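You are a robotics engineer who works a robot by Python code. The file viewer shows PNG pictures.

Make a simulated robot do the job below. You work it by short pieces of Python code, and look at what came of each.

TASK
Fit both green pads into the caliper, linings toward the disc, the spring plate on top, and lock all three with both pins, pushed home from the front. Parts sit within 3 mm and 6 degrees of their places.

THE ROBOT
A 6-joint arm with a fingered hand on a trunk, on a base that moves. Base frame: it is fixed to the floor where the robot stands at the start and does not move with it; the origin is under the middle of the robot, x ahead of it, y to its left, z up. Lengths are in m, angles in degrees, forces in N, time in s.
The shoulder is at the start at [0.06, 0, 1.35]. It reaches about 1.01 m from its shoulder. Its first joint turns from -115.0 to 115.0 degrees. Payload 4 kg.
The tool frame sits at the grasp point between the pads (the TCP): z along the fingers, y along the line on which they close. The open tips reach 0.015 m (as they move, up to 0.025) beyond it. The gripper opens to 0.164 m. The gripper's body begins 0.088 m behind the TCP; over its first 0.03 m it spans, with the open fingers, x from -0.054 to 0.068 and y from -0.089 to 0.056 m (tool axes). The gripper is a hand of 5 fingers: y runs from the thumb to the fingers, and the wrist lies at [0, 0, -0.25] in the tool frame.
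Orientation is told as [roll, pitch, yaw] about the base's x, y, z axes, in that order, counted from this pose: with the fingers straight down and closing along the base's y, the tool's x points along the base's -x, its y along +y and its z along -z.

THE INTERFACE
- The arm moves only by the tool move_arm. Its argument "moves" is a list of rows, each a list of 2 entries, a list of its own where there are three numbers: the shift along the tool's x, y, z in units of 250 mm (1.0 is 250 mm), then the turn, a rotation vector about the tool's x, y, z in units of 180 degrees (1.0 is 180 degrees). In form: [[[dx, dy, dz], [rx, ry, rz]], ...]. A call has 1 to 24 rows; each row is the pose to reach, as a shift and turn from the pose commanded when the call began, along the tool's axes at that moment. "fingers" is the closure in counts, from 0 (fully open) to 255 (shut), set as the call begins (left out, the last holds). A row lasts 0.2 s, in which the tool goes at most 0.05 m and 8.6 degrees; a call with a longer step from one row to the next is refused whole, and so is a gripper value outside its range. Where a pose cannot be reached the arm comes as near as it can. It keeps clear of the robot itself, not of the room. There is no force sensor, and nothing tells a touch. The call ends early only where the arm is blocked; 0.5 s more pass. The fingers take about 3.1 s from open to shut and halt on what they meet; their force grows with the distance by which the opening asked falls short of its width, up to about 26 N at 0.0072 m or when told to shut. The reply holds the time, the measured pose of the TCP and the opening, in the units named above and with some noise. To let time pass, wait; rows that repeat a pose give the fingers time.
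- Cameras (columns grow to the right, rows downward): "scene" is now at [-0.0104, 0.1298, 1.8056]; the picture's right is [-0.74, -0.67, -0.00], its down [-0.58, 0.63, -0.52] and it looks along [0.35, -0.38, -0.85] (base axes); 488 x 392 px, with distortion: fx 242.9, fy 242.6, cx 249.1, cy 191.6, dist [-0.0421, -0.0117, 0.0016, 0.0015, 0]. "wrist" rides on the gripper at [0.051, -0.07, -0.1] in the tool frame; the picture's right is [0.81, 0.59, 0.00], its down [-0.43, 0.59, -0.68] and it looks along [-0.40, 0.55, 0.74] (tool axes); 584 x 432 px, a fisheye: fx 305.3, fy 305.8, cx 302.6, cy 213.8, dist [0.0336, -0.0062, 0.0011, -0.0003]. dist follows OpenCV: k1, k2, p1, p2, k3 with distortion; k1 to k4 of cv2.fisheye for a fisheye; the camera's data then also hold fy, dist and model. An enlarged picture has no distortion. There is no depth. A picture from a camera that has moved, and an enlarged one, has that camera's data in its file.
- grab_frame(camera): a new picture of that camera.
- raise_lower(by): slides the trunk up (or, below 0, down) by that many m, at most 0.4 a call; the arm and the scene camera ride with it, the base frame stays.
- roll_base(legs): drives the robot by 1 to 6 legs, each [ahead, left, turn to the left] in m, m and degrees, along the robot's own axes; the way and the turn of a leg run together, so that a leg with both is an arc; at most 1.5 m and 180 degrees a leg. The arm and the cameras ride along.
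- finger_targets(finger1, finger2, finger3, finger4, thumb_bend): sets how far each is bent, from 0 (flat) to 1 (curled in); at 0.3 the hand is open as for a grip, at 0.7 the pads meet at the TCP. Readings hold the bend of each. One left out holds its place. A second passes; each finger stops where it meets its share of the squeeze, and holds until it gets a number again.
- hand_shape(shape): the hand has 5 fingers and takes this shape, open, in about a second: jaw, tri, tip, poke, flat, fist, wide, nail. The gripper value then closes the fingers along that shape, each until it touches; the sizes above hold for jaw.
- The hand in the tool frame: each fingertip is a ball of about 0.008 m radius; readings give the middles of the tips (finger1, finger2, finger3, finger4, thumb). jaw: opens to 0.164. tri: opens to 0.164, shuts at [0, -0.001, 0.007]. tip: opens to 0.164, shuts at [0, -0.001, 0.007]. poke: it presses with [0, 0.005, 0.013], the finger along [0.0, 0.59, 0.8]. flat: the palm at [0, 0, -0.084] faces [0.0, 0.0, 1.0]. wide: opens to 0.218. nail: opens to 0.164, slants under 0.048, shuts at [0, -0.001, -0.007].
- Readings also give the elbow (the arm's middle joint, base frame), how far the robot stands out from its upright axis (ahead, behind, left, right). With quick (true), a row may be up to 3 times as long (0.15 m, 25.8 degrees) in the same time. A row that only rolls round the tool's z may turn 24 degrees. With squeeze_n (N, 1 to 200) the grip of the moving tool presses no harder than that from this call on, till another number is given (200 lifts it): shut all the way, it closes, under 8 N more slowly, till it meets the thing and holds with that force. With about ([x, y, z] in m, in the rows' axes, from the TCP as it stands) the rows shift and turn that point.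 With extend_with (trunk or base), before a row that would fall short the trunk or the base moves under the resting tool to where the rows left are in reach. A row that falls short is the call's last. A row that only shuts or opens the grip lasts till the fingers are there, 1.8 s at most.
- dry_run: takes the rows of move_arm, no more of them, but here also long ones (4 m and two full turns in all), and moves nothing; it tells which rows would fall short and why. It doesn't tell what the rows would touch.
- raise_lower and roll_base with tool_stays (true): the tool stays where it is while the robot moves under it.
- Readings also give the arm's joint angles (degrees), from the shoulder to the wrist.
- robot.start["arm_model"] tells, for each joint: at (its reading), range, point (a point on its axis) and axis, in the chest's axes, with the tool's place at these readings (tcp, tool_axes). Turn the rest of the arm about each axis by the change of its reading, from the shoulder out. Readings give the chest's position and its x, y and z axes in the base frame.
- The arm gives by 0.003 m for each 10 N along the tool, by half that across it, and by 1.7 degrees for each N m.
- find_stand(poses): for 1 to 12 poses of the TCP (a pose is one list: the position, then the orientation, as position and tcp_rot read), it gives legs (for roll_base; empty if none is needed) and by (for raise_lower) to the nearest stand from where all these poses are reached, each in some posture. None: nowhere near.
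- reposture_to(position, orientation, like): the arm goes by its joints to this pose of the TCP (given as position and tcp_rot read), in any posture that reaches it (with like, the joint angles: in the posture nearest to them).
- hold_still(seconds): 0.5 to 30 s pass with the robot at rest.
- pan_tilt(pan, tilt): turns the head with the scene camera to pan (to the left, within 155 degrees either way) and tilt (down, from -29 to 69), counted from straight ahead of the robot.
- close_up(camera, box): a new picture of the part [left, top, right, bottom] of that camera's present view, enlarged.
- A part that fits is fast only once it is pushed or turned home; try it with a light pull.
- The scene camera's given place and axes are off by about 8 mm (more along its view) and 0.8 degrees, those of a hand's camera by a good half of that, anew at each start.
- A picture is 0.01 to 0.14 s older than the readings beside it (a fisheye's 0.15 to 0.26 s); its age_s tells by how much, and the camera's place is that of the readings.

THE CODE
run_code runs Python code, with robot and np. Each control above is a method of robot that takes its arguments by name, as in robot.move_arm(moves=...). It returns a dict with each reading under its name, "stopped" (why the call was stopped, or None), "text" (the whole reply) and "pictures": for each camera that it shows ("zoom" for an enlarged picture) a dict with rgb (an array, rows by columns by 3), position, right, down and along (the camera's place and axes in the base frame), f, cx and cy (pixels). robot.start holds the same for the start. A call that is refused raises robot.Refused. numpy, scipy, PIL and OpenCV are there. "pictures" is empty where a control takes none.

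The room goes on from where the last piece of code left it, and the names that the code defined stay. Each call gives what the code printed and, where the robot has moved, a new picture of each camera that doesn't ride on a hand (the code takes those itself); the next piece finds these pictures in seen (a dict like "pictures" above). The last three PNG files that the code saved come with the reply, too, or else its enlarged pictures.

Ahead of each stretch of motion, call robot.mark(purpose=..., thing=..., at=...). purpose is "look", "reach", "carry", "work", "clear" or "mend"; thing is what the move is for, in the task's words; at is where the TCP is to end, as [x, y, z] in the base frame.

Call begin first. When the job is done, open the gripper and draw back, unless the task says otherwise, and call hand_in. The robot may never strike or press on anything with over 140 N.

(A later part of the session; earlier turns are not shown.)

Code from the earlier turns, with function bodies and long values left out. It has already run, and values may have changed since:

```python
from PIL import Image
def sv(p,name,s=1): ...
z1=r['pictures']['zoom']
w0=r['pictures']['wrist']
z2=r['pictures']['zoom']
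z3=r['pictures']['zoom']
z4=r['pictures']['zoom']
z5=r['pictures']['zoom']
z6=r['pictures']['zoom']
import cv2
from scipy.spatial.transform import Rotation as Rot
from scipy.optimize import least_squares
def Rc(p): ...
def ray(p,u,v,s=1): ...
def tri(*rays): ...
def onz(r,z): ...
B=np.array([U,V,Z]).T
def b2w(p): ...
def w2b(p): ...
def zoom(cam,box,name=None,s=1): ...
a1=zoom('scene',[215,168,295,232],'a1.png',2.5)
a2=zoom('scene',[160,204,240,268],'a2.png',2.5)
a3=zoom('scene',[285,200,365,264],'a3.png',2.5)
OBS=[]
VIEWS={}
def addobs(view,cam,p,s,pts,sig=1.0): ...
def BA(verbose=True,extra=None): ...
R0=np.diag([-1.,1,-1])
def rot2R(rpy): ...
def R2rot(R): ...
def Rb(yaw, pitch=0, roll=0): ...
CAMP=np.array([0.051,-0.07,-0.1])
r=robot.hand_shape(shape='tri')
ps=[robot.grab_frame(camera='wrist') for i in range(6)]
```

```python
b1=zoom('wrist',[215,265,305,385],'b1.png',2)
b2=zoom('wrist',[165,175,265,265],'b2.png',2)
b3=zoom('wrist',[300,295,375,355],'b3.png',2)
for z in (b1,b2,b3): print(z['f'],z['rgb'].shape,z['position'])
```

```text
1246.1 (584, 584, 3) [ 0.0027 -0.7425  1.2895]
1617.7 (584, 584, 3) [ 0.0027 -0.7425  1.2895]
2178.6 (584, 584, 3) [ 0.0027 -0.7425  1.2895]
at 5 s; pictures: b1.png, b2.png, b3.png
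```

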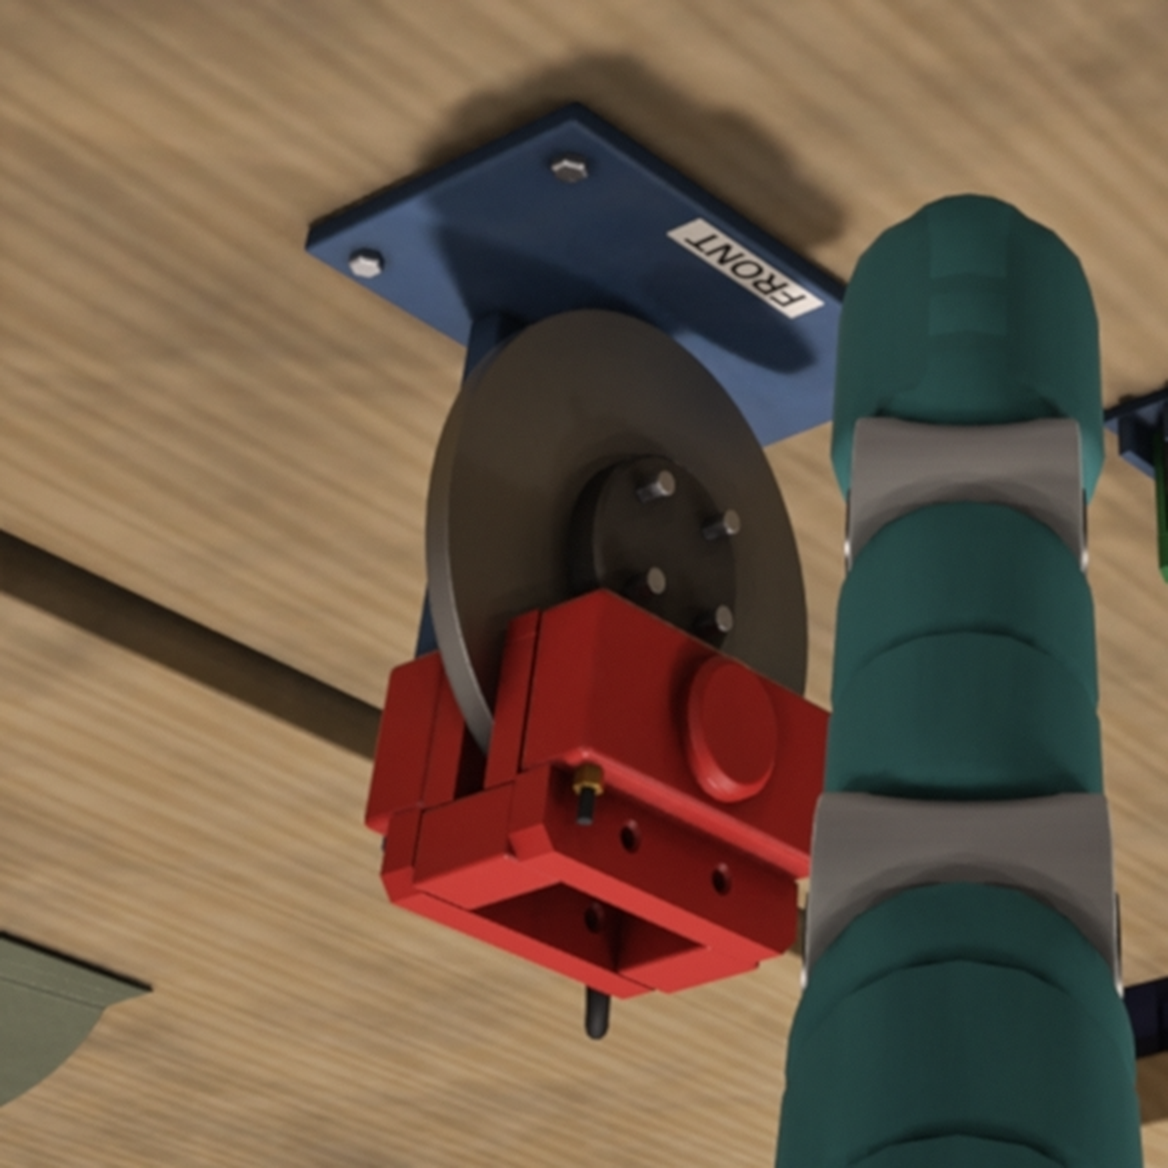

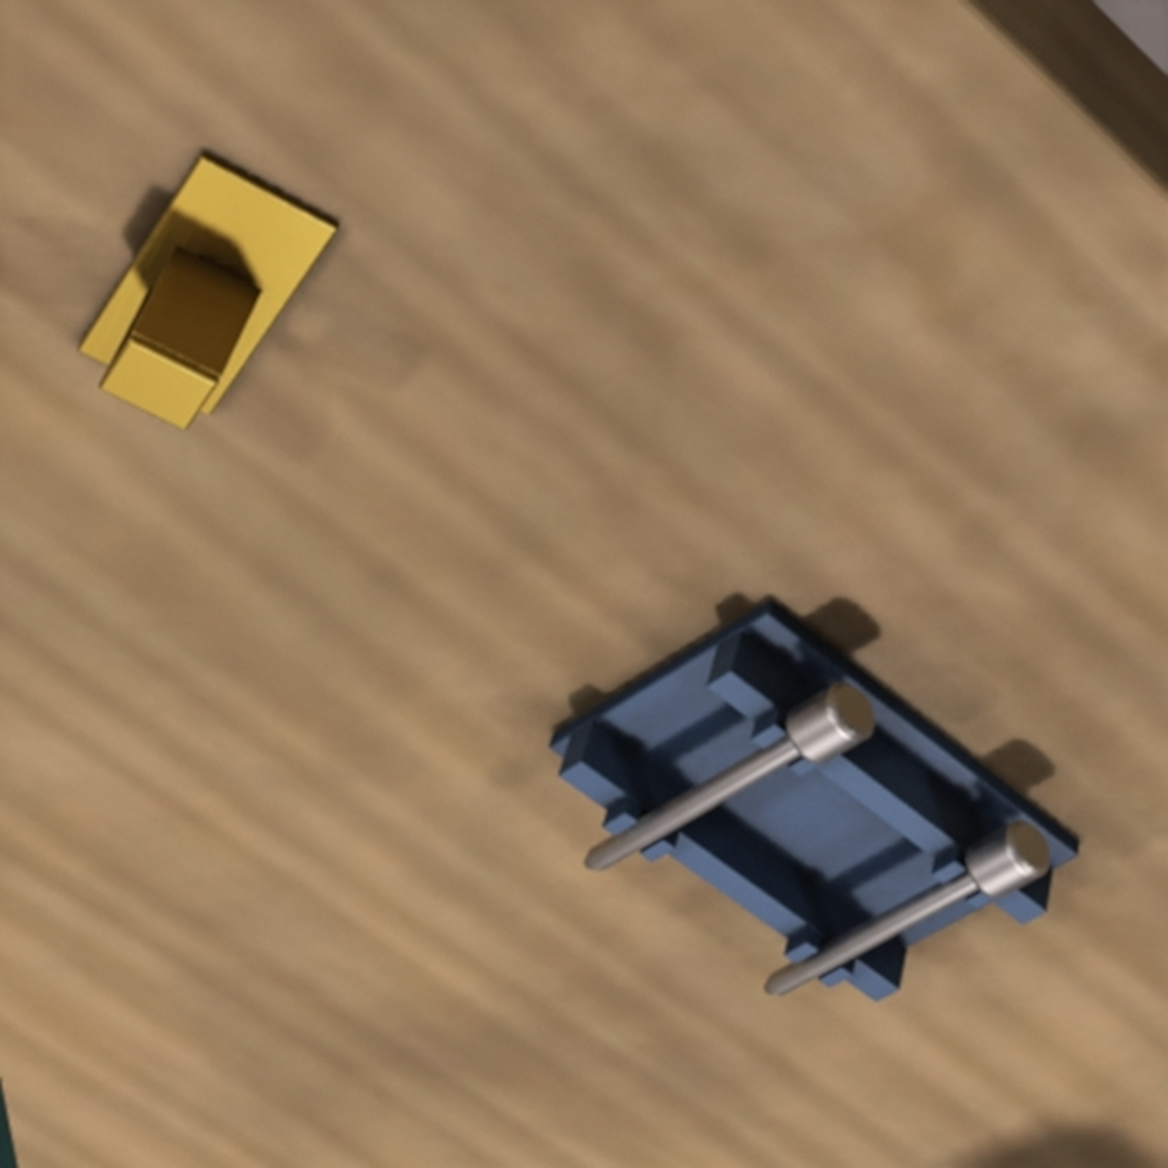

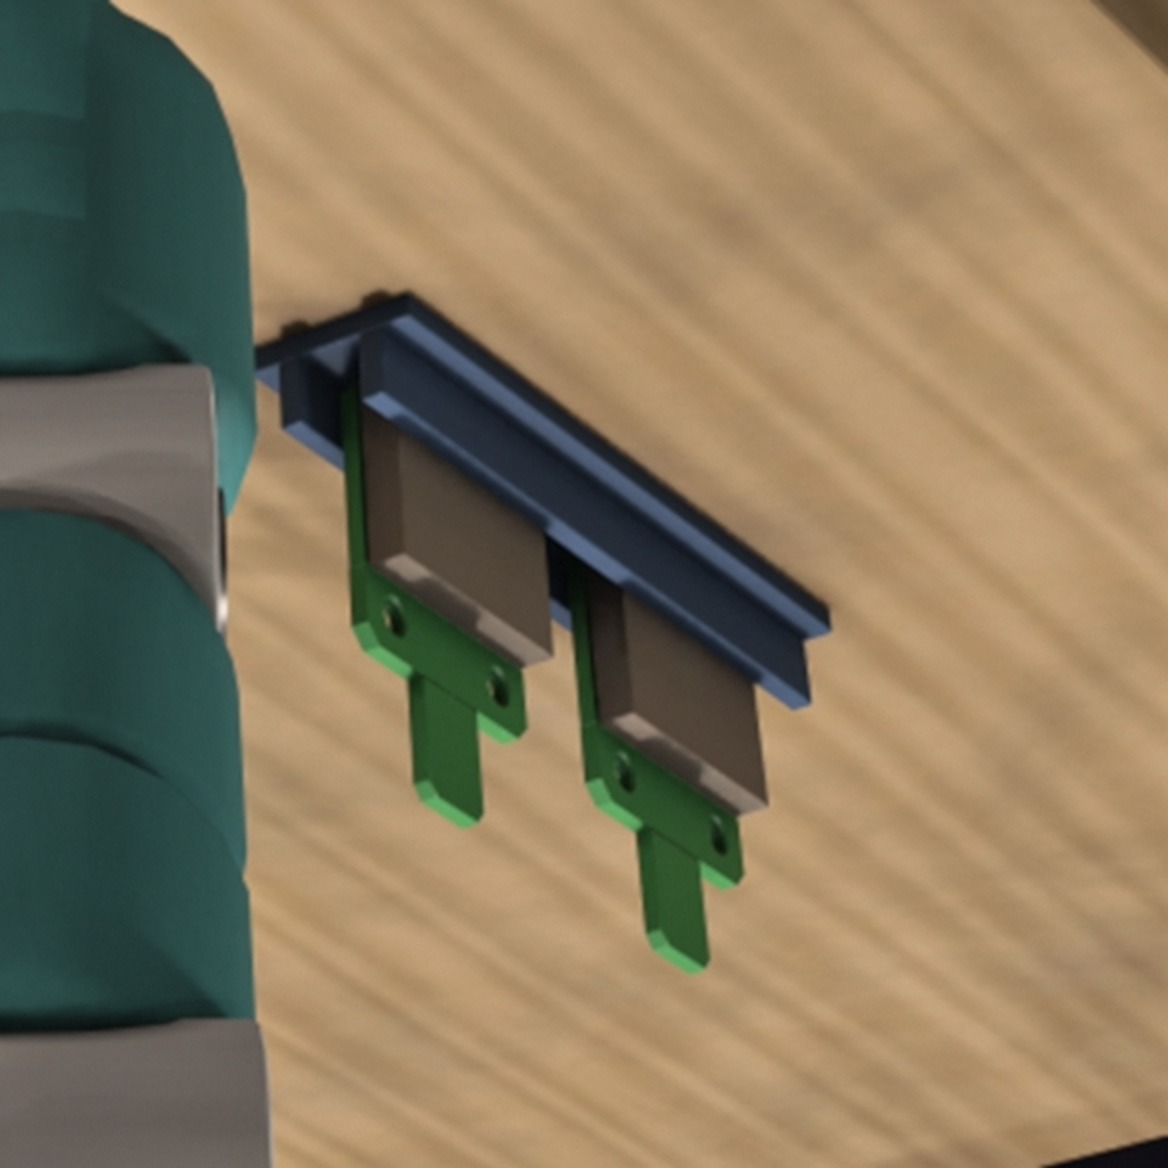

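```python
addobs('w1','wrist',b1,2,dict(oFR=(561,883),oFL=(702,945),oBL=(619,974),oBR=(473,911),hFR=(629,836),hFL=(721,879),hBL=(594,918),bFR=(570,172)))
addobs('w1','wrist',b2,2,dict(sFR=(204,155),sFL=(338,227),sBL=(208,414),sBR=(79,348),kFR=(132,340),kFL=(217,380),kBL=(185,430),kBR=(100,386),tipR=(587,863),tipL=(767,990),hdR=(853,710),hdL=(1028,848)))
addobs('w1','wrist',b3,2,dict(pRr=(394,617),pRl=(498,686),pLr=(624,772),pLl=(718,835),tR=(449,806),tL=(678,953)))
addobs('s1','scene',a3,2.5,dict(sBR=(893,390)))
M,VV,P=BA()

CMD=dict(p=np.array(r['position'],float),R=rot2R(r['tcp_rot']))
LAST=r
def prof(n,a=0.25):
    t=np.arange(1,n+1)/n
    vm=1/(1-a)
    return np.where(t<a,vm*t**2/(2*a),np.where(t>1-a,1-vm*(1-t)**2/(2*a),vm*(t-a/2)))
def rows_of(poses):
    rows=[]
    for p,R in poses:
        d=CMD['R'].T@(p-CMD['p'])/0.25
        w=Rot.from_matrix(CMD['R'].T@R).as_rotvec()/np.pi
        rows.append([[float(x) for x in d],[float(x) for x in w]])
    return rows
def send(poses,dry=False,**kw):
    global LAST
    rows=rows_of(poses)
    pp=[(CMD['p'],CMD['R'])]+poses
    ms=max(np.linalg.norm(a[0]-b[0]) for a,b in zip(pp,pp[1:])); ma=max(np.degrees(Rot.from_matrix(a[1].T@b[1]).magnitude()) for a,b in zip(pp,pp[1:]))
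    if dry:
        print('steps',len(rows),ms,ma); print(robot.dry_run(moves=rows)['text']); return
    r=robot.move_arm(moves=rows,**kw); LAST=r
    CMD['p'],CMD['R']=poses[-1][0].copy(),poses[-1][1].copy()
    show(r); return r
def show(r):
    Rm=rot2R(r['tcp_rot'])
    print('t',r['t'],'stopped',r['stopped'],'pos_b',w2b(r['position']),'err mm',np.round(w2b(np.array(r['position'])-CMD['p'])*1e3,1),'rot err',np.round(np.degrees(w2b(Rot.from_matrix(Rm@CMD['R'].T).as_rotvec())),2),'grip',r['grip_width'],'joints',r['joint angles'],'chest',r['chest position'])
    if r['stopped']: print(r['text'])
def curyaw(): return Rot.from_matrix(B.T@CMD['R']@R0.T).as_euler('xyz',degrees=True)
def path(pts,rpy1,n,rpy0=None,rs=(0,1),a=0.25):
    """Bezier through control points pts (bench frame) from the commanded pose; rotation over the share rs of the way"""
    C=np.array([w2b(CMD['p'])]+[np.array(p,float) for p in pts])
    ts=np.linspace(0,1,400)
    from scipy.special import comb
    k=len(C)-1
    cur=sum(comb(k,i)*(ts**i*(1-ts)**(k-i))[:,None]*C[i] for i in range(k+1))
    L=np.r_[0,np.cumsum(np.linalg.norm(np.diff(cur,axis=0),axis=1))]+ts*1e-9
    e0=curyaw() if rpy0 is None else np.array(rpy0,float); e1=np.array(rpy1,float)
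    out=[]
    for s in prof(n,a):
        p=np.array([np.interp(s*L[-1],L,cur[:,j]) for j in range(3)])
        q=np.clip((s-rs[0])/(rs[1]-rs[0]),0,1)
        e=e0+(e1-e0)*q
        out.append((b2w(p),Rb(e[2],e[1],e[0])))
    return out
print(w2b(CMD['p']),curyaw())
tR=w2b(P['tR'])
send(path([[0.6,-0.2,1.19],[tR[0],tR[1],1.1],[tR[0],tR[1],0.93]],[0,0,90],24,a=0.12),dry=True)
```

```text
cost 15.983111588774332 300
scene [ 0.238  -1.9803  9.0521] [ 0.6343  0.2306 -0.7608] sd [4.5396 3.7973 4.7027] [0.1975 0.258  0.1991]
wrist [ 2.3531 -0.6064 -1.3942] [ 0.3371 -0.3012 -0.0444] sd [3.0598 3.1956 4.1166] [0.2151 0.2044 0.235 ]
bFL [ 0.7832 -0.0134  0.788 ] [4.9 4.1 5.6]
bFR [ 0.7859 -0.1904  0.79  ] [4.8 4.1 5.4]
hBL [ 0.8433 -0.0787  0.9883] [4.6 4.1 5.3]
hBR [ 0.8442 -0.121   0.9881] [6.  4.6 6.8]
hFL [ 0.7893 -0.0797  0.988 ] [4.4 3.9 5.1]
hFR [ 0.7901 -0.1222  0.9881] [4.4 3.9 5.1]
hdL [ 0.6635 -0.3266  0.7974] [4.5 3.8 5.1]
hdR [ 0.6637 -0.383   0.7982] [4.5 3.9 5.1]
kBL [ 0.7048 -0.5241  0.8093] [5.  4.1 5.1]
kBR [ 0.709  -0.5411  0.8094] [5.  4.1 5.2]
kFL [ 0.6909 -0.5282  0.8078] [4.9 4.1 5.1]
kFR [ 0.6943 -0.5448  0.8094] [5.  4.1 5.1]
oBL [ 0.841 -0.067  1.002] [4.6 4.1 5.2]
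oBR [ 0.8418 -0.1337  1.0026] [4.6 4.1 5.2]
oFL [ 0.8048 -0.0677  1.0001] [4.5 4.  5.2]
oFR [ 0.8043 -0.1341  1.0019] [4.4 3.9 5.1]
pLl [0.7199 0.2386 0.8321] [4.8 4.1 5.7]
pLr [0.7208 0.1963 0.8322] [4.8 4.  5.7]
pRl [0.7216 0.1417 0.8327] [4.7 4.  5.6]
pRr [0.7225 0.0994 0.8329] [4.6 3.9 5.5]
sBL [ 0.7264 -0.513   0.7792] [5.1 4.2 5.3]
sBR [ 0.7339 -0.5398  0.7788] [5.2 4.2 5.4]
sFL [ 0.6656 -0.5295  0.7794] [4.9 4.1 5.2]
sFR [ 0.6733 -0.5563  0.7791] [5.  4.1 5.2]
tL [0.722  0.2168 0.8666] [4.7 4.  5.6]
tR [0.7241 0.1206 0.8666] [4.6 3.9 5.5]
tipL [ 0.7478 -0.3255  0.798 ] [4.8 4.  5.2]
tipR [ 0.7489 -0.3819  0.7978] [4.8 4.1 5.2]
[ 0.2895 -0.6313  1.1883] [0.1 0.  0.3]
steps 24 0.04571931105263757 4.247161728968618
every row is in reach
fingertips at the last pose, as now bent (base frame): [[0.724, -0.234, 0.941], [0.64, -0.144, 0.924], [0.674, -0.044, 0.924], [0.796, -0.024, 0.941], [0.811, -0.146, 0.924]]
at 5 s; pictures: scene
```

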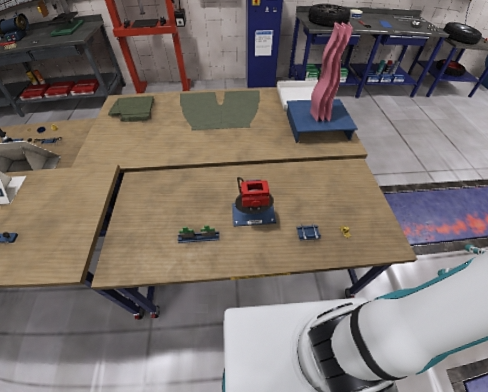

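```python
robot.mark(purpose='reach',thing='front green pad',at=[float(x) for x in b2w([tR[0],tR[1],0.862])])
r=send(path([[0.6,-0.2,1.19],[tR[0],tR[1],1.1],[tR[0],tR[1],0.925]],[0,0,90],24,a=0.12),fingers=190)
print(r['text'])
def wf(name='w.png',s=2):
    p=robot.grab_frame(camera='wrist')['pictures']['wrist']; sv(p,name,s); return p
w2=wf()
```

```text
t 10.4 stopped None pos_b [0.7247 0.1218 0.9279] err mm [0.6 1.2 2.9] rot err [0. 0. 0.] grip 0.0406 joints [-30.1, 64.1, 0.0, 76.9, 0.1, 38.9, -149.6] chest [0.0643, -0.2239, 1.35]
t: 10.4
position: [0.7255, -0.117, 0.9279]
tcp_rot: [0.0, 0.0, 71.3]
grip_width: 0.0406
shape: tri
bend: [0.0, 0.6, 0.6, 0.0, 0.6]
fingertips: [[0.1135, -0.0363, -0.0108], [0.0166, 0.0232, 0.007], [-0.017, 0.0226, 0.007], [-0.1133, -0.0369, -0.0107], [0.0, -0.0292, 0.0076]]
joint angles: [-30.1, 64.1, 0.0, 76.9, 0.1, 38.9, -149.6]
elbow: [0.4485, -0.1755, 1.4705]
joints allow a turn about the tool's z of: [320.0, -20.0]
trunk travel left (down, up): [-0.878, 0.112]
robot x, y, heading: [0.0649, -0.2256, -18.2]
stands out: [0.693, 0.349, 0.439, 0.309]
chest position: [0.0643, -0.2239, 1.35]
chest axes: [[0.949, -0.3152, -0.0019], [0.3152, 0.949, -0.0021], [0.0025, 0.0014, 1.0]]
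head pan, tilt: [-4.9, 52.0]
at 10 s; pictures: scene, w.png
```

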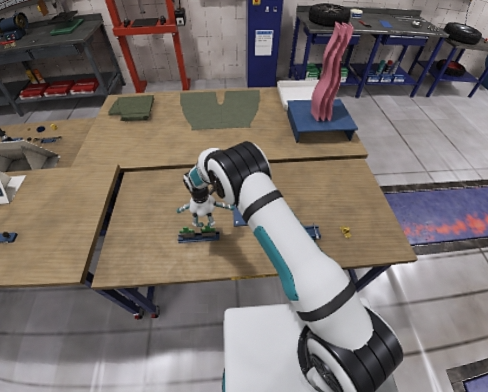

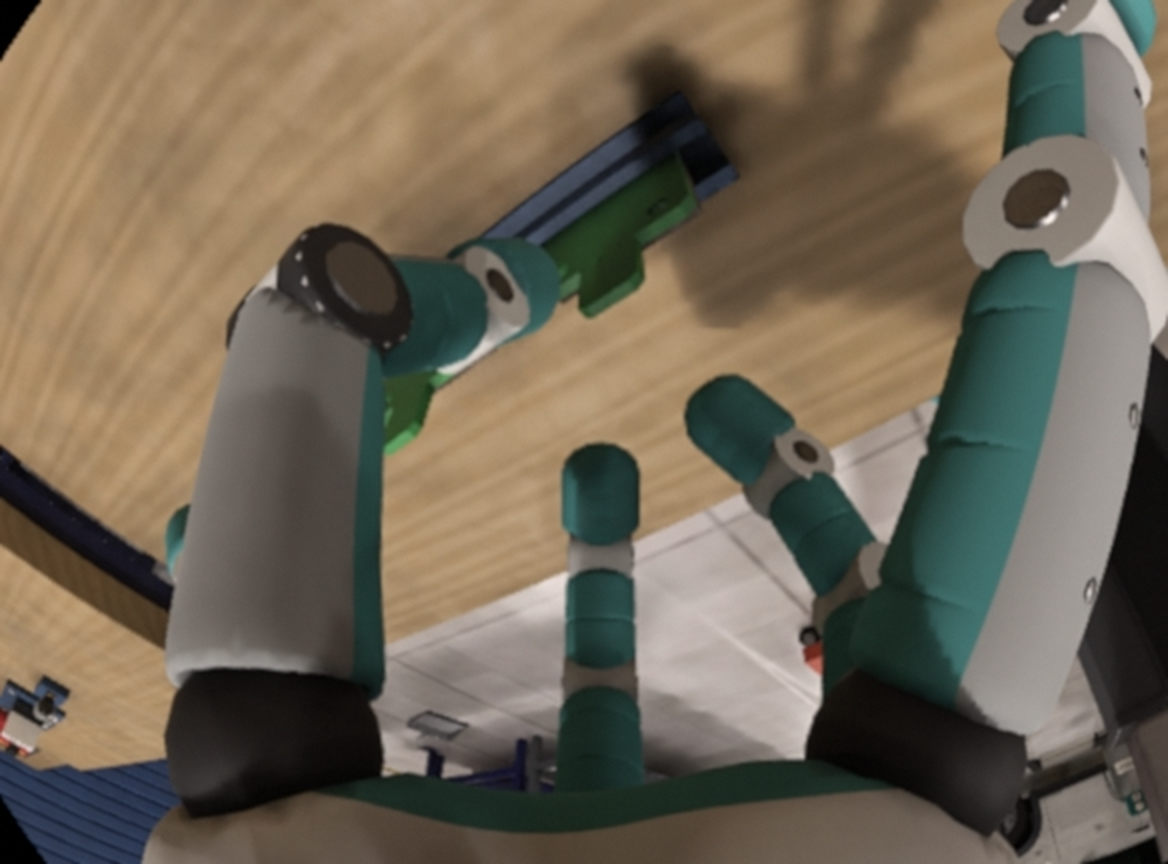

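```python
CMD['p']=np.array(r['position'],float)
c1=zoom('wrist',[255,35,385,175],'c1.png',2)
c2=zoom('scene',[160,180,240,244],'c2.png',2.5)
c3=zoom('wrist',[230,105,410,285],'c3.png',2)
print(c1['position'],c2['position'])
```

```text
[ 0.7768 -0.1877  1.0259] [ 0.1421 -0.0602  1.814 ]
at 10 s; pictures: c1.png, c2.png, c3.png
```

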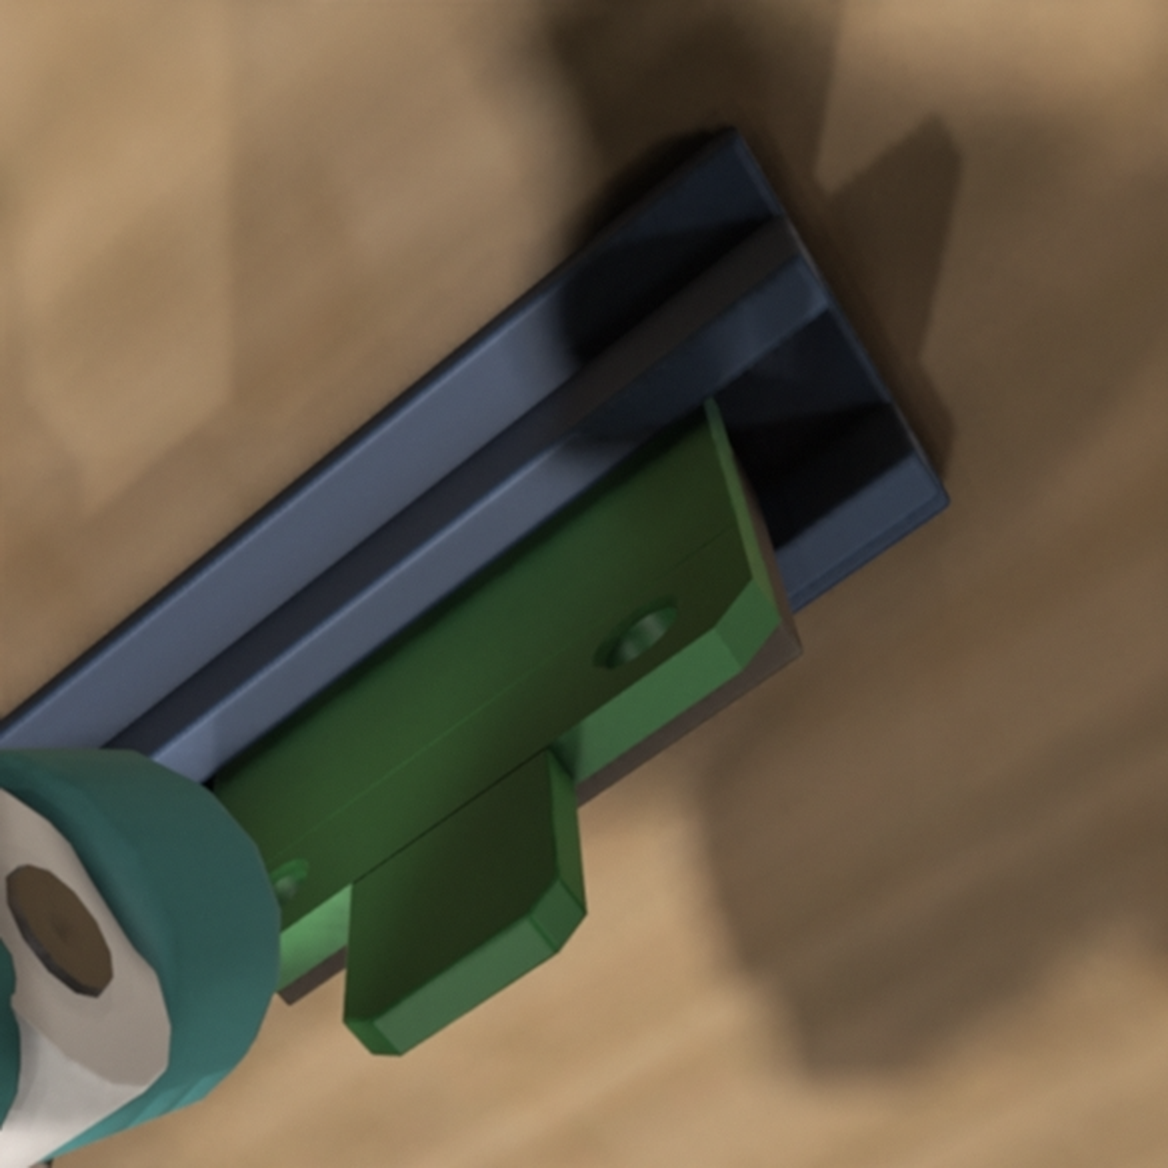

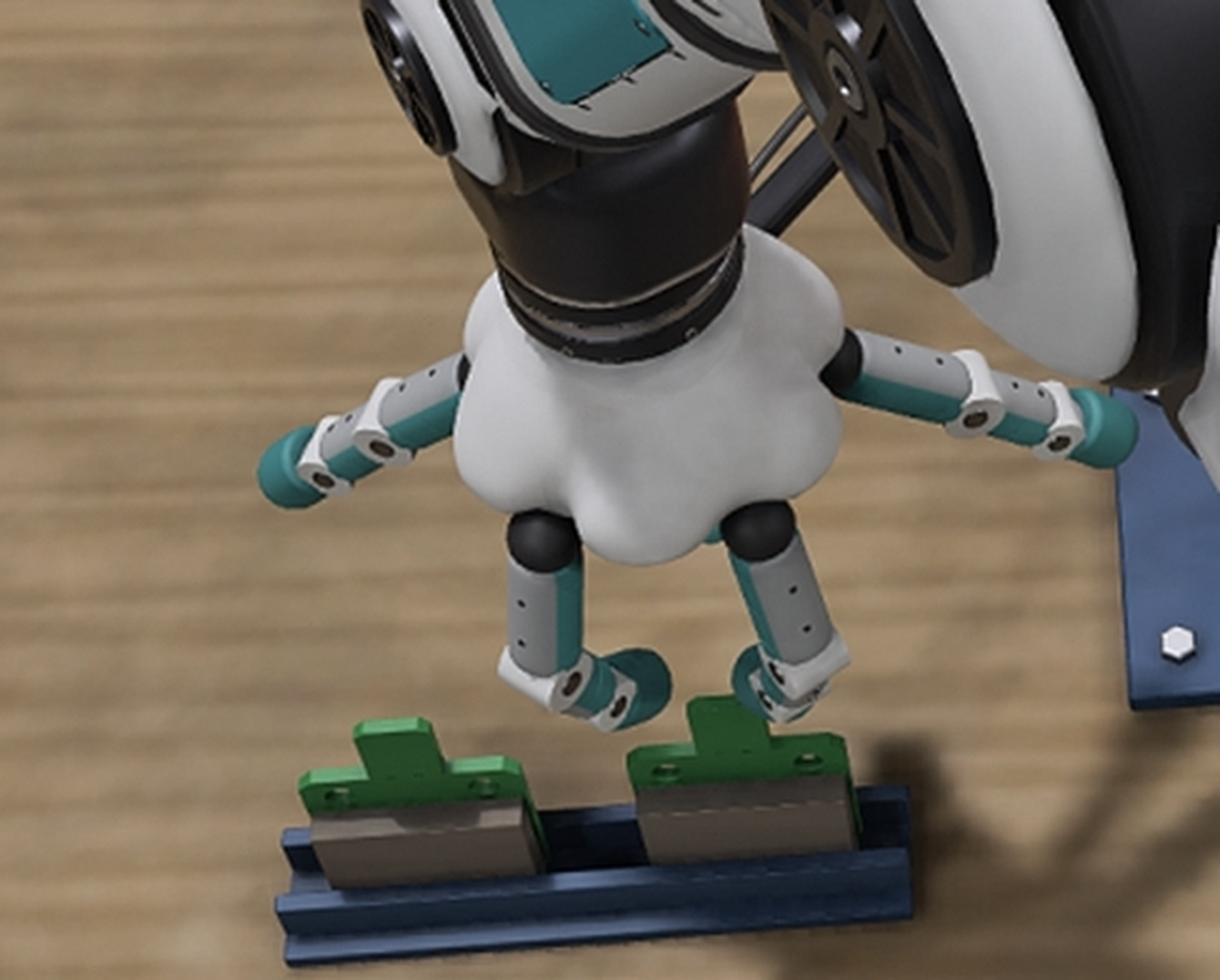

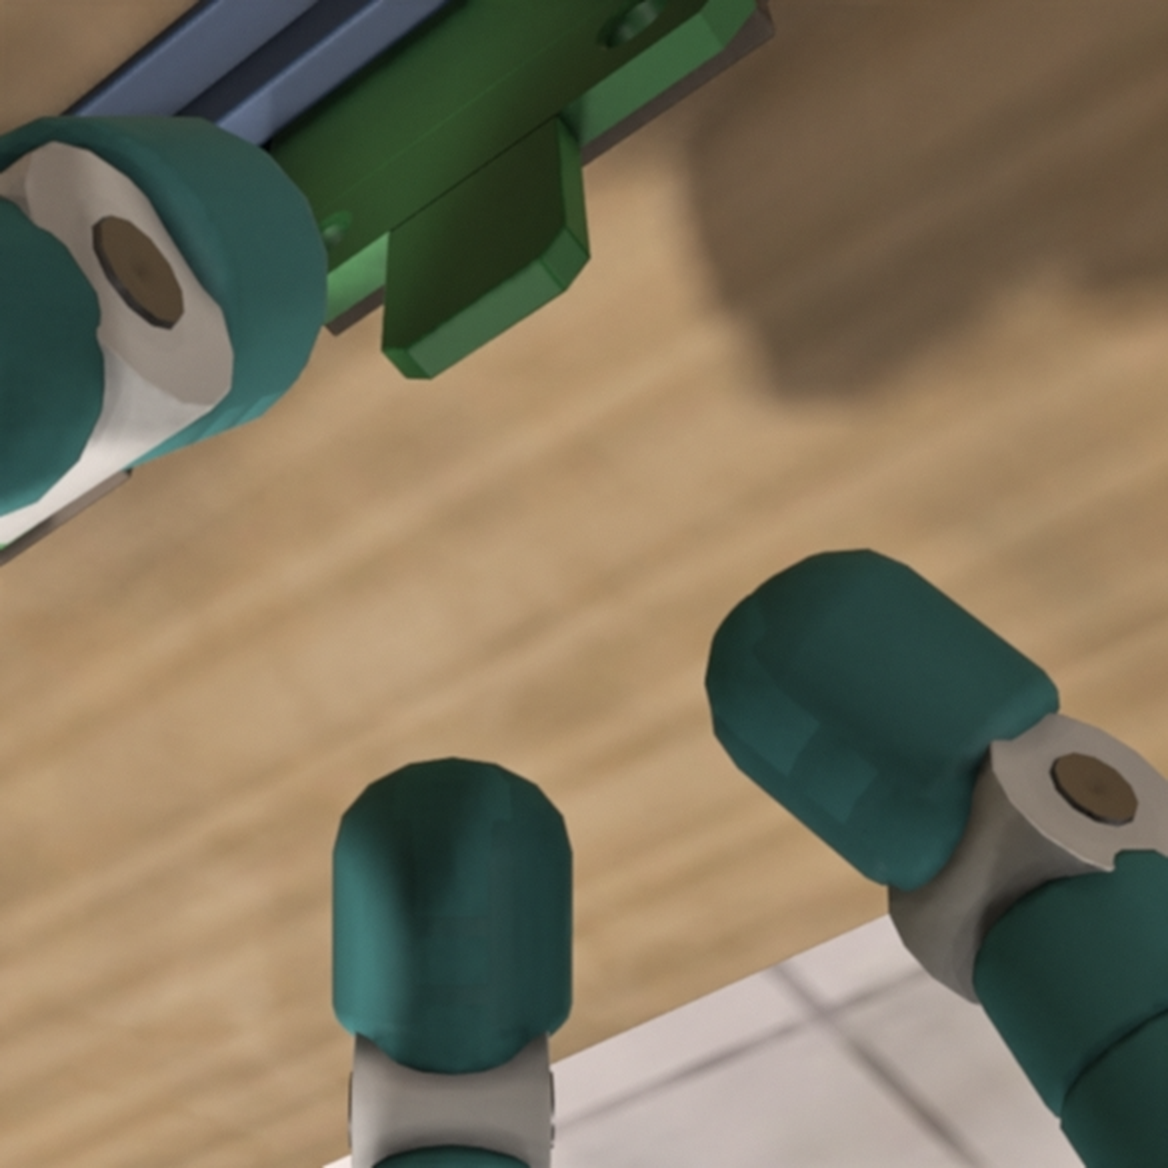

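```python
from PIL import ImageDraw
# camera mount (nominal) in the tool frame, from the readings
Rt=rot2R(r['tcp_rot']); print(Rt.T@Rc(c1), Rt.T@(c1['position']-np.array(r['position'])))
al=np.array([-0.051,0.07,0.1]);print(al/np.linalg.norm(al))
RCN=rot2R([0,0,0]).T@Rc(w0); print(RCN)
CMD['p']=b2w([tR[0],tR[1],0.925])
def projc(p,q,s=1):
    q=np.atleast_2d(q)
    if 'model' in p:
        K=np.array([[p['f'],0,p['cx']],[0,p['fy'],p['cy']],[0,0,1]])
        if p['model']=='fisheye': uv=cv2.fisheye.projectPoints(q[None].astype(float),np.zeros(3),np.zeros(3),K,np.array(p['dist']))[0][0]
        else: uv=cv2.projectPoints(q.astype(float),np.zeros(3),np.zeros(3),K,np.array(p['dist']))[0][:,0]
    else: uv=np.c_[p['cx']+p['f']*q[:,0]/q[:,2],p['cy']+p['f']*q[:,1]/q[:,2]]
    return (uv+.5)*s-.5
def ball(q,rad):
    d=q/np.linalg.norm(q);a=np.arcsin(rad/np.linalg.norm(q));e1=np.cross(d,[0,1,0]);e1/=np.linalg.norm(e1);e2=np.cross(d,e1)
    t=np.linspace(0,2*np.pi,60)[:,None]
    return np.cos(a)*d+np.sin(a)*(np.cos(t)*e1+np.sin(t)*e2)
im=Image.open('c3.png').convert('RGB');dr=ImageDraw.Draw(im)
RCN=Rt.T@Rc(c1)
for i in (1,2,4):
    q=RCN.T@(np.array(r['fingertips'][i])-CAMP)
    dr.line([tuple(x) for x in projc(c3,ball(q,0.008),2)],fill=(255,255,0)); print(projc(c3,q,2))
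im.save('o.png')
```

```text
[[ 0.808  -0.4353 -0.3971]
 [ 0.5892  0.5926  0.5493]
 [-0.0038 -0.6778  0.7352]] [ 0.0505 -0.0713 -0.098 ]
[-0.3855  0.5291  0.7559]
[[ 0.8097 -0.432  -0.3971]
 [ 0.5868  0.5954  0.5488]
 [-0.0006 -0.6774  0.7356]]
[[808.7217 682.5901]]
[[455.5366 853.497 ]]
[[198.1932 309.5993]]
at 10 s; pictures: o.png
```

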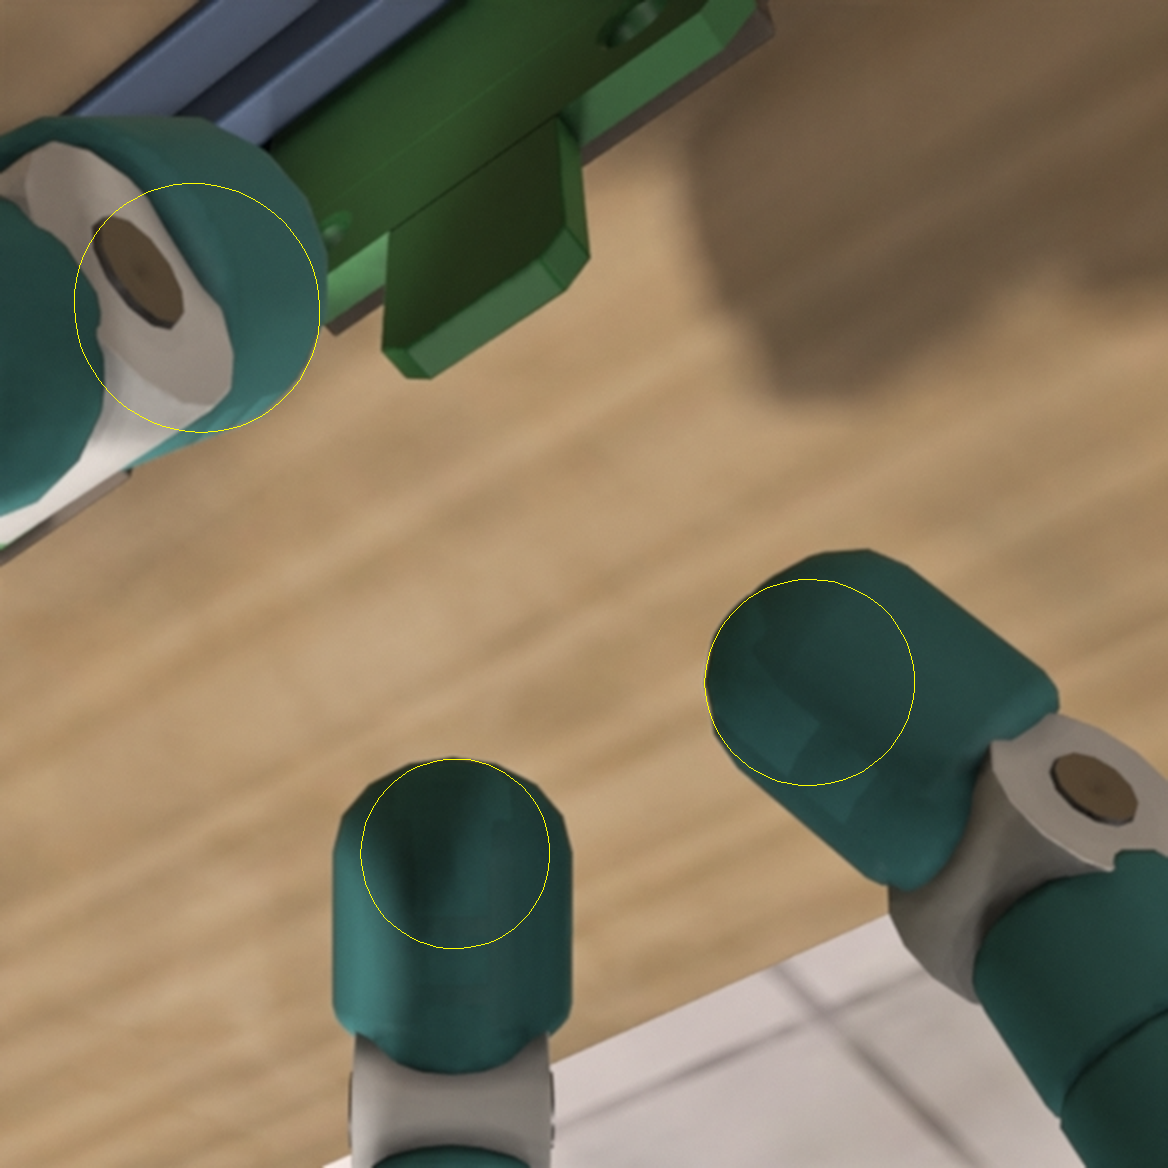

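```python
RCN=np.array([[0.809,-0.4335,-0.3971],[0.5878,0.594,0.549],[-0.001,-0.6776,0.7354]]); u_,s_,v_=np.linalg.svd(RCN); RCN=u_@v_
TIPS=[np.array(r['fingertips'][i]) for i in (1,2,4)]
def extra(m,vv,P):
    c=m['wrist'];out=[]
    for t in TIPS:
        q=RCN.T@(t-CAMP); q2=Rot.from_rotvec(c[3:]).as_matrix().T@(q-c[:3])
        out.append((q2/np.linalg.norm(q2)-q/np.linalg.norm(q))*np.linalg.norm(q)/0.0006)
    return out
addobs('w2','wrist',c1,2,dict(tR=(466,985)),sig=2)
addobs('s2','scene',c2,2.5,dict(tR=(724,703),tL=(392,727),pRr=(808,763),pRl=(666,772),pLr=(484,787),pLl=(340,798),bFL=(1177,642)))
for v in VIEWS: VIEWS[v]['sig']=(.001,.12)
M,VV,P=BA(extra=extra)
def rayv(view,p,u,v,s):
    o,d=ray(p,u,v,s); O,R=VV[view]; return O,R@Rc(p).T@d
zt_=P['tR'][2]
for a in [(375,1018),(532,915),(556,953),(402,1055)]: print(w2b(onz(rayv('w2',c1,*a,2),zt_)))
for dz in (.022,.024,.026): print(dz,[w2b(onz(rayv('w2',c1,*a,2),zt_-dz)) for a in [(716,630),(549,750),(352,883),(281,931),(741,670)]])
```

```text
cost 18.231983702898383 345
scene [ 1.9441 -3.6478  9.053 ] [ 0.5765  0.0164 -0.8494] sd [4.3372 3.6216 2.8453] [0.2098 0.2241 0.2154]
wrist [ 0.1808  0.3951 -0.9908] [ 0.1514 -0.0378 -0.1718] sd [0.6281 0.611  1.7604] [0.1963 0.1991 0.2249]
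bFL [ 0.7811 -0.0101  0.7918] [1.9 1.8 3.4]
bFR [ 0.7844 -0.1867  0.7932] [2.  1.7 3.3]
hBL [ 0.8413 -0.0756  0.9913] [1.5 1.9 3.3]
hBR [ 0.8423 -0.1177  0.991 ] [4.  2.8 5.5]
hFL [ 0.7874 -0.0768  0.991 ] [1.5 1.8 3.1]
hFR [ 0.7885 -0.1191  0.9909] [1.5 1.8 3.1]
hdL [ 0.6632 -0.3231  0.7999] [1.9 1.6 2.8]
hdR [ 0.6637 -0.3794  0.8005] [2.  1.6 2.8]
kBL [ 0.7054 -0.52    0.811 ] [2.4 1.7 3. ]
kBR [ 0.7097 -0.537   0.8111] [2.5 1.7 3.1]
kFL [ 0.6915 -0.5241  0.8095] [2.4 1.7 3. ]
kFR [ 0.695  -0.5407  0.8111] [2.4 1.7 3. ]
oBL [ 0.8388 -0.0639  1.005 ] [1.5 1.9 3.3]
oBR [ 0.8401 -0.1304  1.0053] [1.5 1.9 3.2]
oFL [ 0.8028 -0.0648  1.0031] [1.5 1.8 3.2]
oFR [ 0.8027 -0.131   1.0046] [1.5 1.8 3.1]
pLl [0.7163 0.2403 0.837 ] [2.  2.  3.5]
pLr [0.7174 0.1981 0.837 ] [1.9 1.9 3.4]
pRl [0.7186 0.144  0.8371] [1.8 1.8 3.3]
pRr [0.7196 0.1018 0.8371] [1.8 1.8 3.3]
sBL [ 0.7268 -0.5087  0.7811] [2.5 1.8 3.2]
sBR [ 0.7344 -0.5354  0.7807] [2.6 1.8 3.3]
sFL [ 0.6663 -0.5255  0.7812] [2.4 1.7 3. ]
sFR [ 0.674  -0.5522  0.7809] [2.5 1.8 3.1]
tL [0.7187 0.2187 0.8713] [1.9 2.  3.4]
tR [0.7211 0.1227 0.8709] [1.5 1.7 3.2]
tipL [ 0.7472 -0.3217  0.8006] [2.  1.6 3. ]
tipR [ 0.7485 -0.3779  0.8003] [2.1 1.7 3.1]
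[0.723  0.1307 0.8709]
[0.7231 0.1148 0.8709]
[0.7192 0.1151 0.8709]
[0.7188 0.131  0.8709]
0.022 [array([0.7254, 0.0938, 0.8489]), array([0.7249, 0.1109, 0.8489]), array([0.725 , 0.1324, 0.8489]), array([0.725 , 0.1406, 0.8489]), array([0.7213, 0.0939, 0.8489])]
0.024 [array([0.7246, 0.0941, 0.8469]), array([0.7241, 0.1114, 0.8469]), array([0.7242, 0.1331, 0.8469]), array([0.7242, 0.1414, 0.8469]), array([0.7204, 0.0941, 0.8469])]
0.026 [array([0.7238, 0.0943, 0.8449]), array([0.7233, 0.1118, 0.8449]), array([0.7234, 0.1338, 0.8449]), array([0.7234, 0.1422, 0.8449]), array([0.7196, 0.0944, 0.8449])]
at 10 s; pictures: none, as the robot has not moved
```

```python
CMD['p']=CMD['p']+b2w([.0012,.0014,.0018])
g=[0.7202,0.1228,0.868]
r=send(path([g],[0,0,91],6),fingers=210)
print(r['fingertips'])
w3=wf()
d1=zoom('wrist',[200,90,420,290],'d1.png',2)
```

```text
t 12.0 stopped None pos_b [0.7193 0.123  0.8667] err mm [-0.9  0.2 -1.3] rot err [-0.3  -0.11  0.  ] grip 0.0285 joints [-30.5, 71.5, 0.0, 72.9, -0.5, 35.5, -149.8] chest [0.0645, -0.2238, 1.35]
[[0.1111, -0.036, -0.0095], [0.0131, 0.0168, 0.0064], [-0.0128, 0.0181, 0.0062], [-0.1109, -0.0364, -0.0098], [0.0002, -0.022, 0.0067]]
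at 12 s; pictures: scene, w.png, d1.png
```

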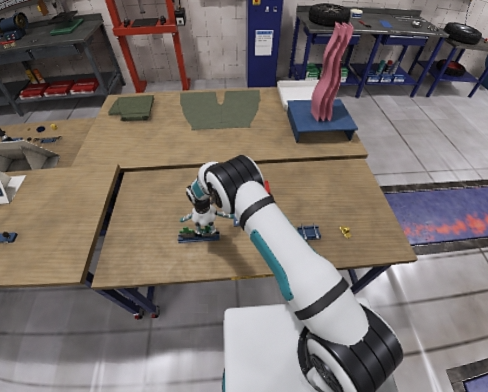

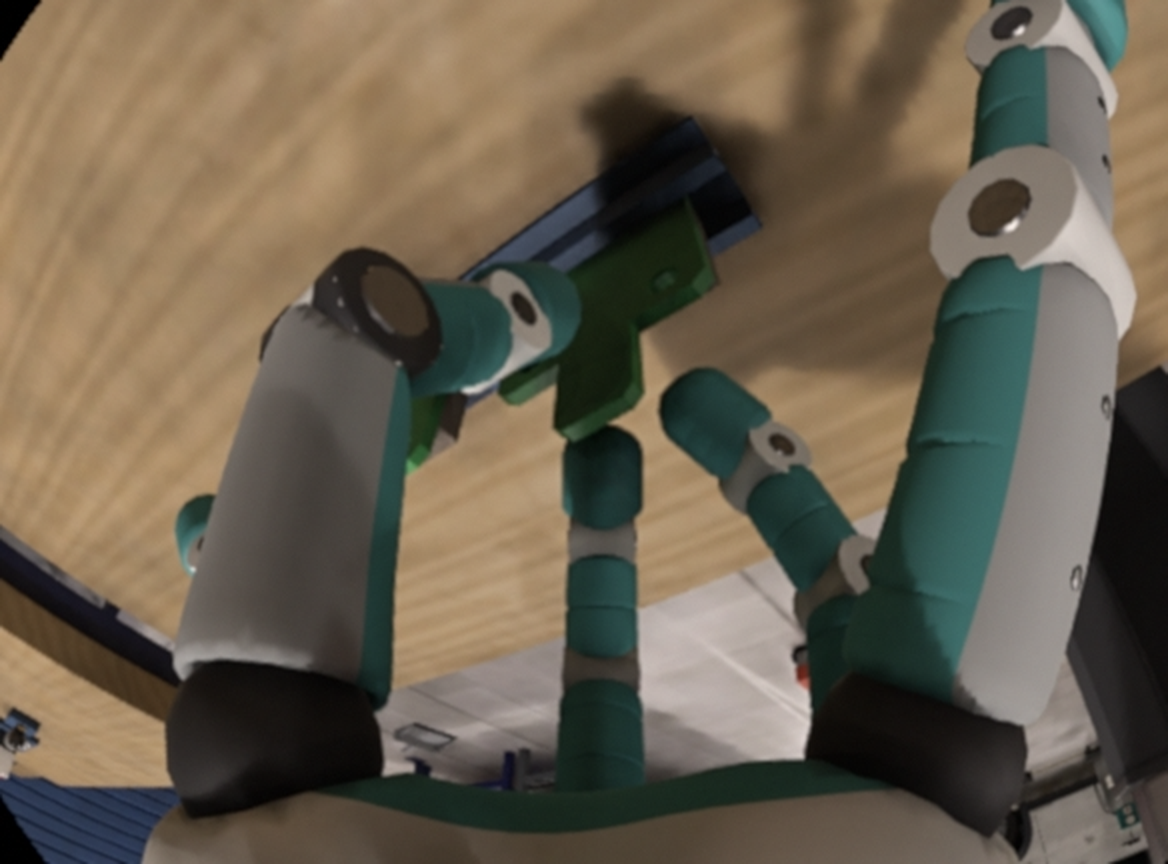

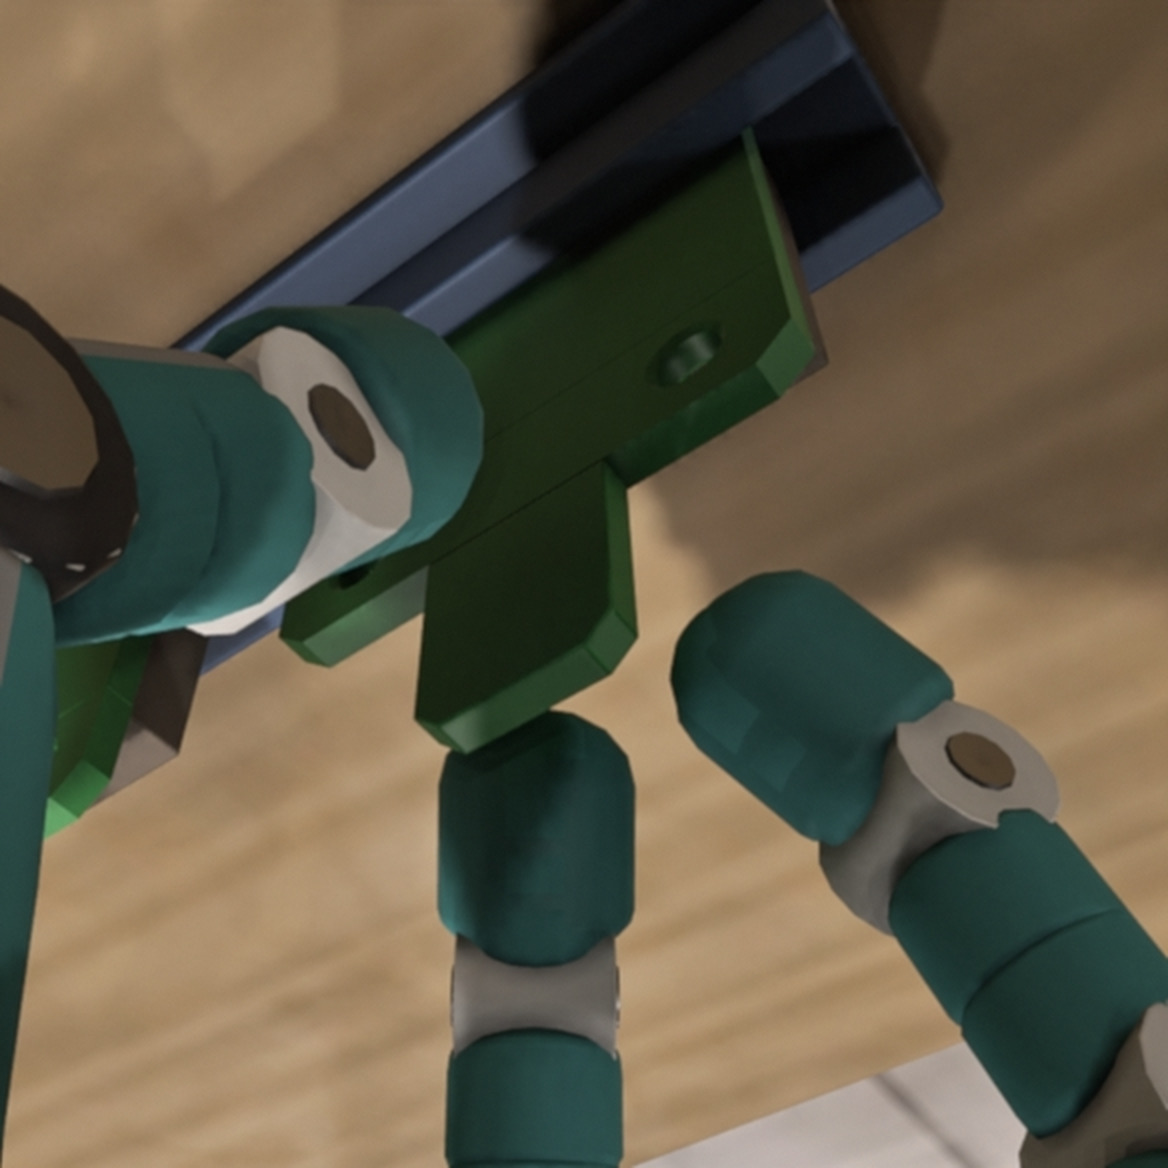

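```python
addobs('w2','wrist',c1,2,dict(q1=(375,1018),q2=(532,915),q3=(556,953),q4=(402,1055),q5=(344,1021),q6=(559,878),q7=(549,750),q8=(352,883),q9=(716,630),q10=(753,577),q11=(741,670),q12=(636,635),rk1=(948,503),rk2=(737,130),q13=(803,652)))
addobs('w3','wrist',d1,2,dict(tR=(524,698),q1=(440,722),q2=(586,644),q3=(610,675),q4=(465,754),q5=(416,717),q6=(613,604),q7=(606,461),q8=(428,566),q9=(757,367),q10=(792,315),q11=(780,398),q12=(686,355),rk1=(941,208),q13=(828,361)))
VIEWS['w3']['sig']=(.001,.12)
M,VV,P=BA(extra=extra,verbose=False)
print(M)
for n in ['tR']+['q%d'%i for i in range(1,14)]+['pRr']: print(n,w2b(P[n]))
def cam_tool():
    c=M['wrist']; return CAMP+RCN@c[:3], RCN@Rot.from_rotvec(c[3:]).as_matrix()
def tool_from_view(v):
    O,R=VV[v]; cp,cR=cam_tool(); Rt=R@cR.T; return O-Rt@cp,Rt
for v in ('w2','w3'):
    p_,R_=tool_from_view(v); print(v,w2b(p_),R2rot(B.T@R_), R_.T@(P['tR']-p_))
```

```text
{'scene': array([ 0.0016, -0.0034,  0.0085,  0.01  ,  0.0001, -0.0153]), 'wrist': array([ 0.0001,  0.0004, -0.0011,  0.0027, -0.0002, -0.0034])}
tR [0.721  0.1235 0.8705]
q1 [0.7225 0.1317 0.8698]
q2 [0.7228 0.1156 0.8702]
q3 [0.7189 0.1158 0.8704]
q4 [0.7188 0.1316 0.871 ]
q5 [0.7222 0.1351 0.8668]
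q6 [0.722  0.1132 0.8656]
q7 [0.7228 0.1126 0.8439]
q8 [0.7233 0.1343 0.8449]
q9 [0.7237 0.095  0.8447]
q10 [0.7233 0.0908 0.8385]
q11 [0.7189 0.0952 0.8434]
q12 [0.7232 0.1023 0.8339]
q13 [0.7089 0.092  0.8244]
pRr [0.7195 0.1025 0.8367]
w2 [0.7263 0.1226 0.9255] [ 0.084   0.0737 89.878 ] [-0.0009  0.0052  0.055 ]
w3 [0.7205 0.1223 0.8673] [-0.1325  0.2752 91.0394] [-0.0011 -0.0005 -0.0032]
at 12 s; pictures: none, as the robot has not moved
```

```python
r=send([(CMD['p'],CMD['R'])],fingers=255)
print(r['fingertips'],r['bend'])
d2=zoom('wrist',[200,90,420,290],'d2.png',2)
```

```text
t 13.5 stopped None pos_b [0.7188 0.123  0.8662] err mm [-1.4  0.2 -1.8] rot err [-0.3  -0.01  0.  ] grip 0.0 joints [-30.5, 71.6, 0.0, 72.9, -0.4, 35.5, -149.8] chest [0.0645, -0.2238, 1.3499]
[[0.1086, -0.0354, -0.0071], [0.0059, 0.0054, 0.0079], [-0.0061, 0.0071, 0.0071], [-0.1084, -0.0348, -0.0067], [-0.0002, -0.0093, 0.0059]] [0.08, 0.69, 0.68, 0.08, 0.69]
at 13 s; pictures: scene, d2.png
```

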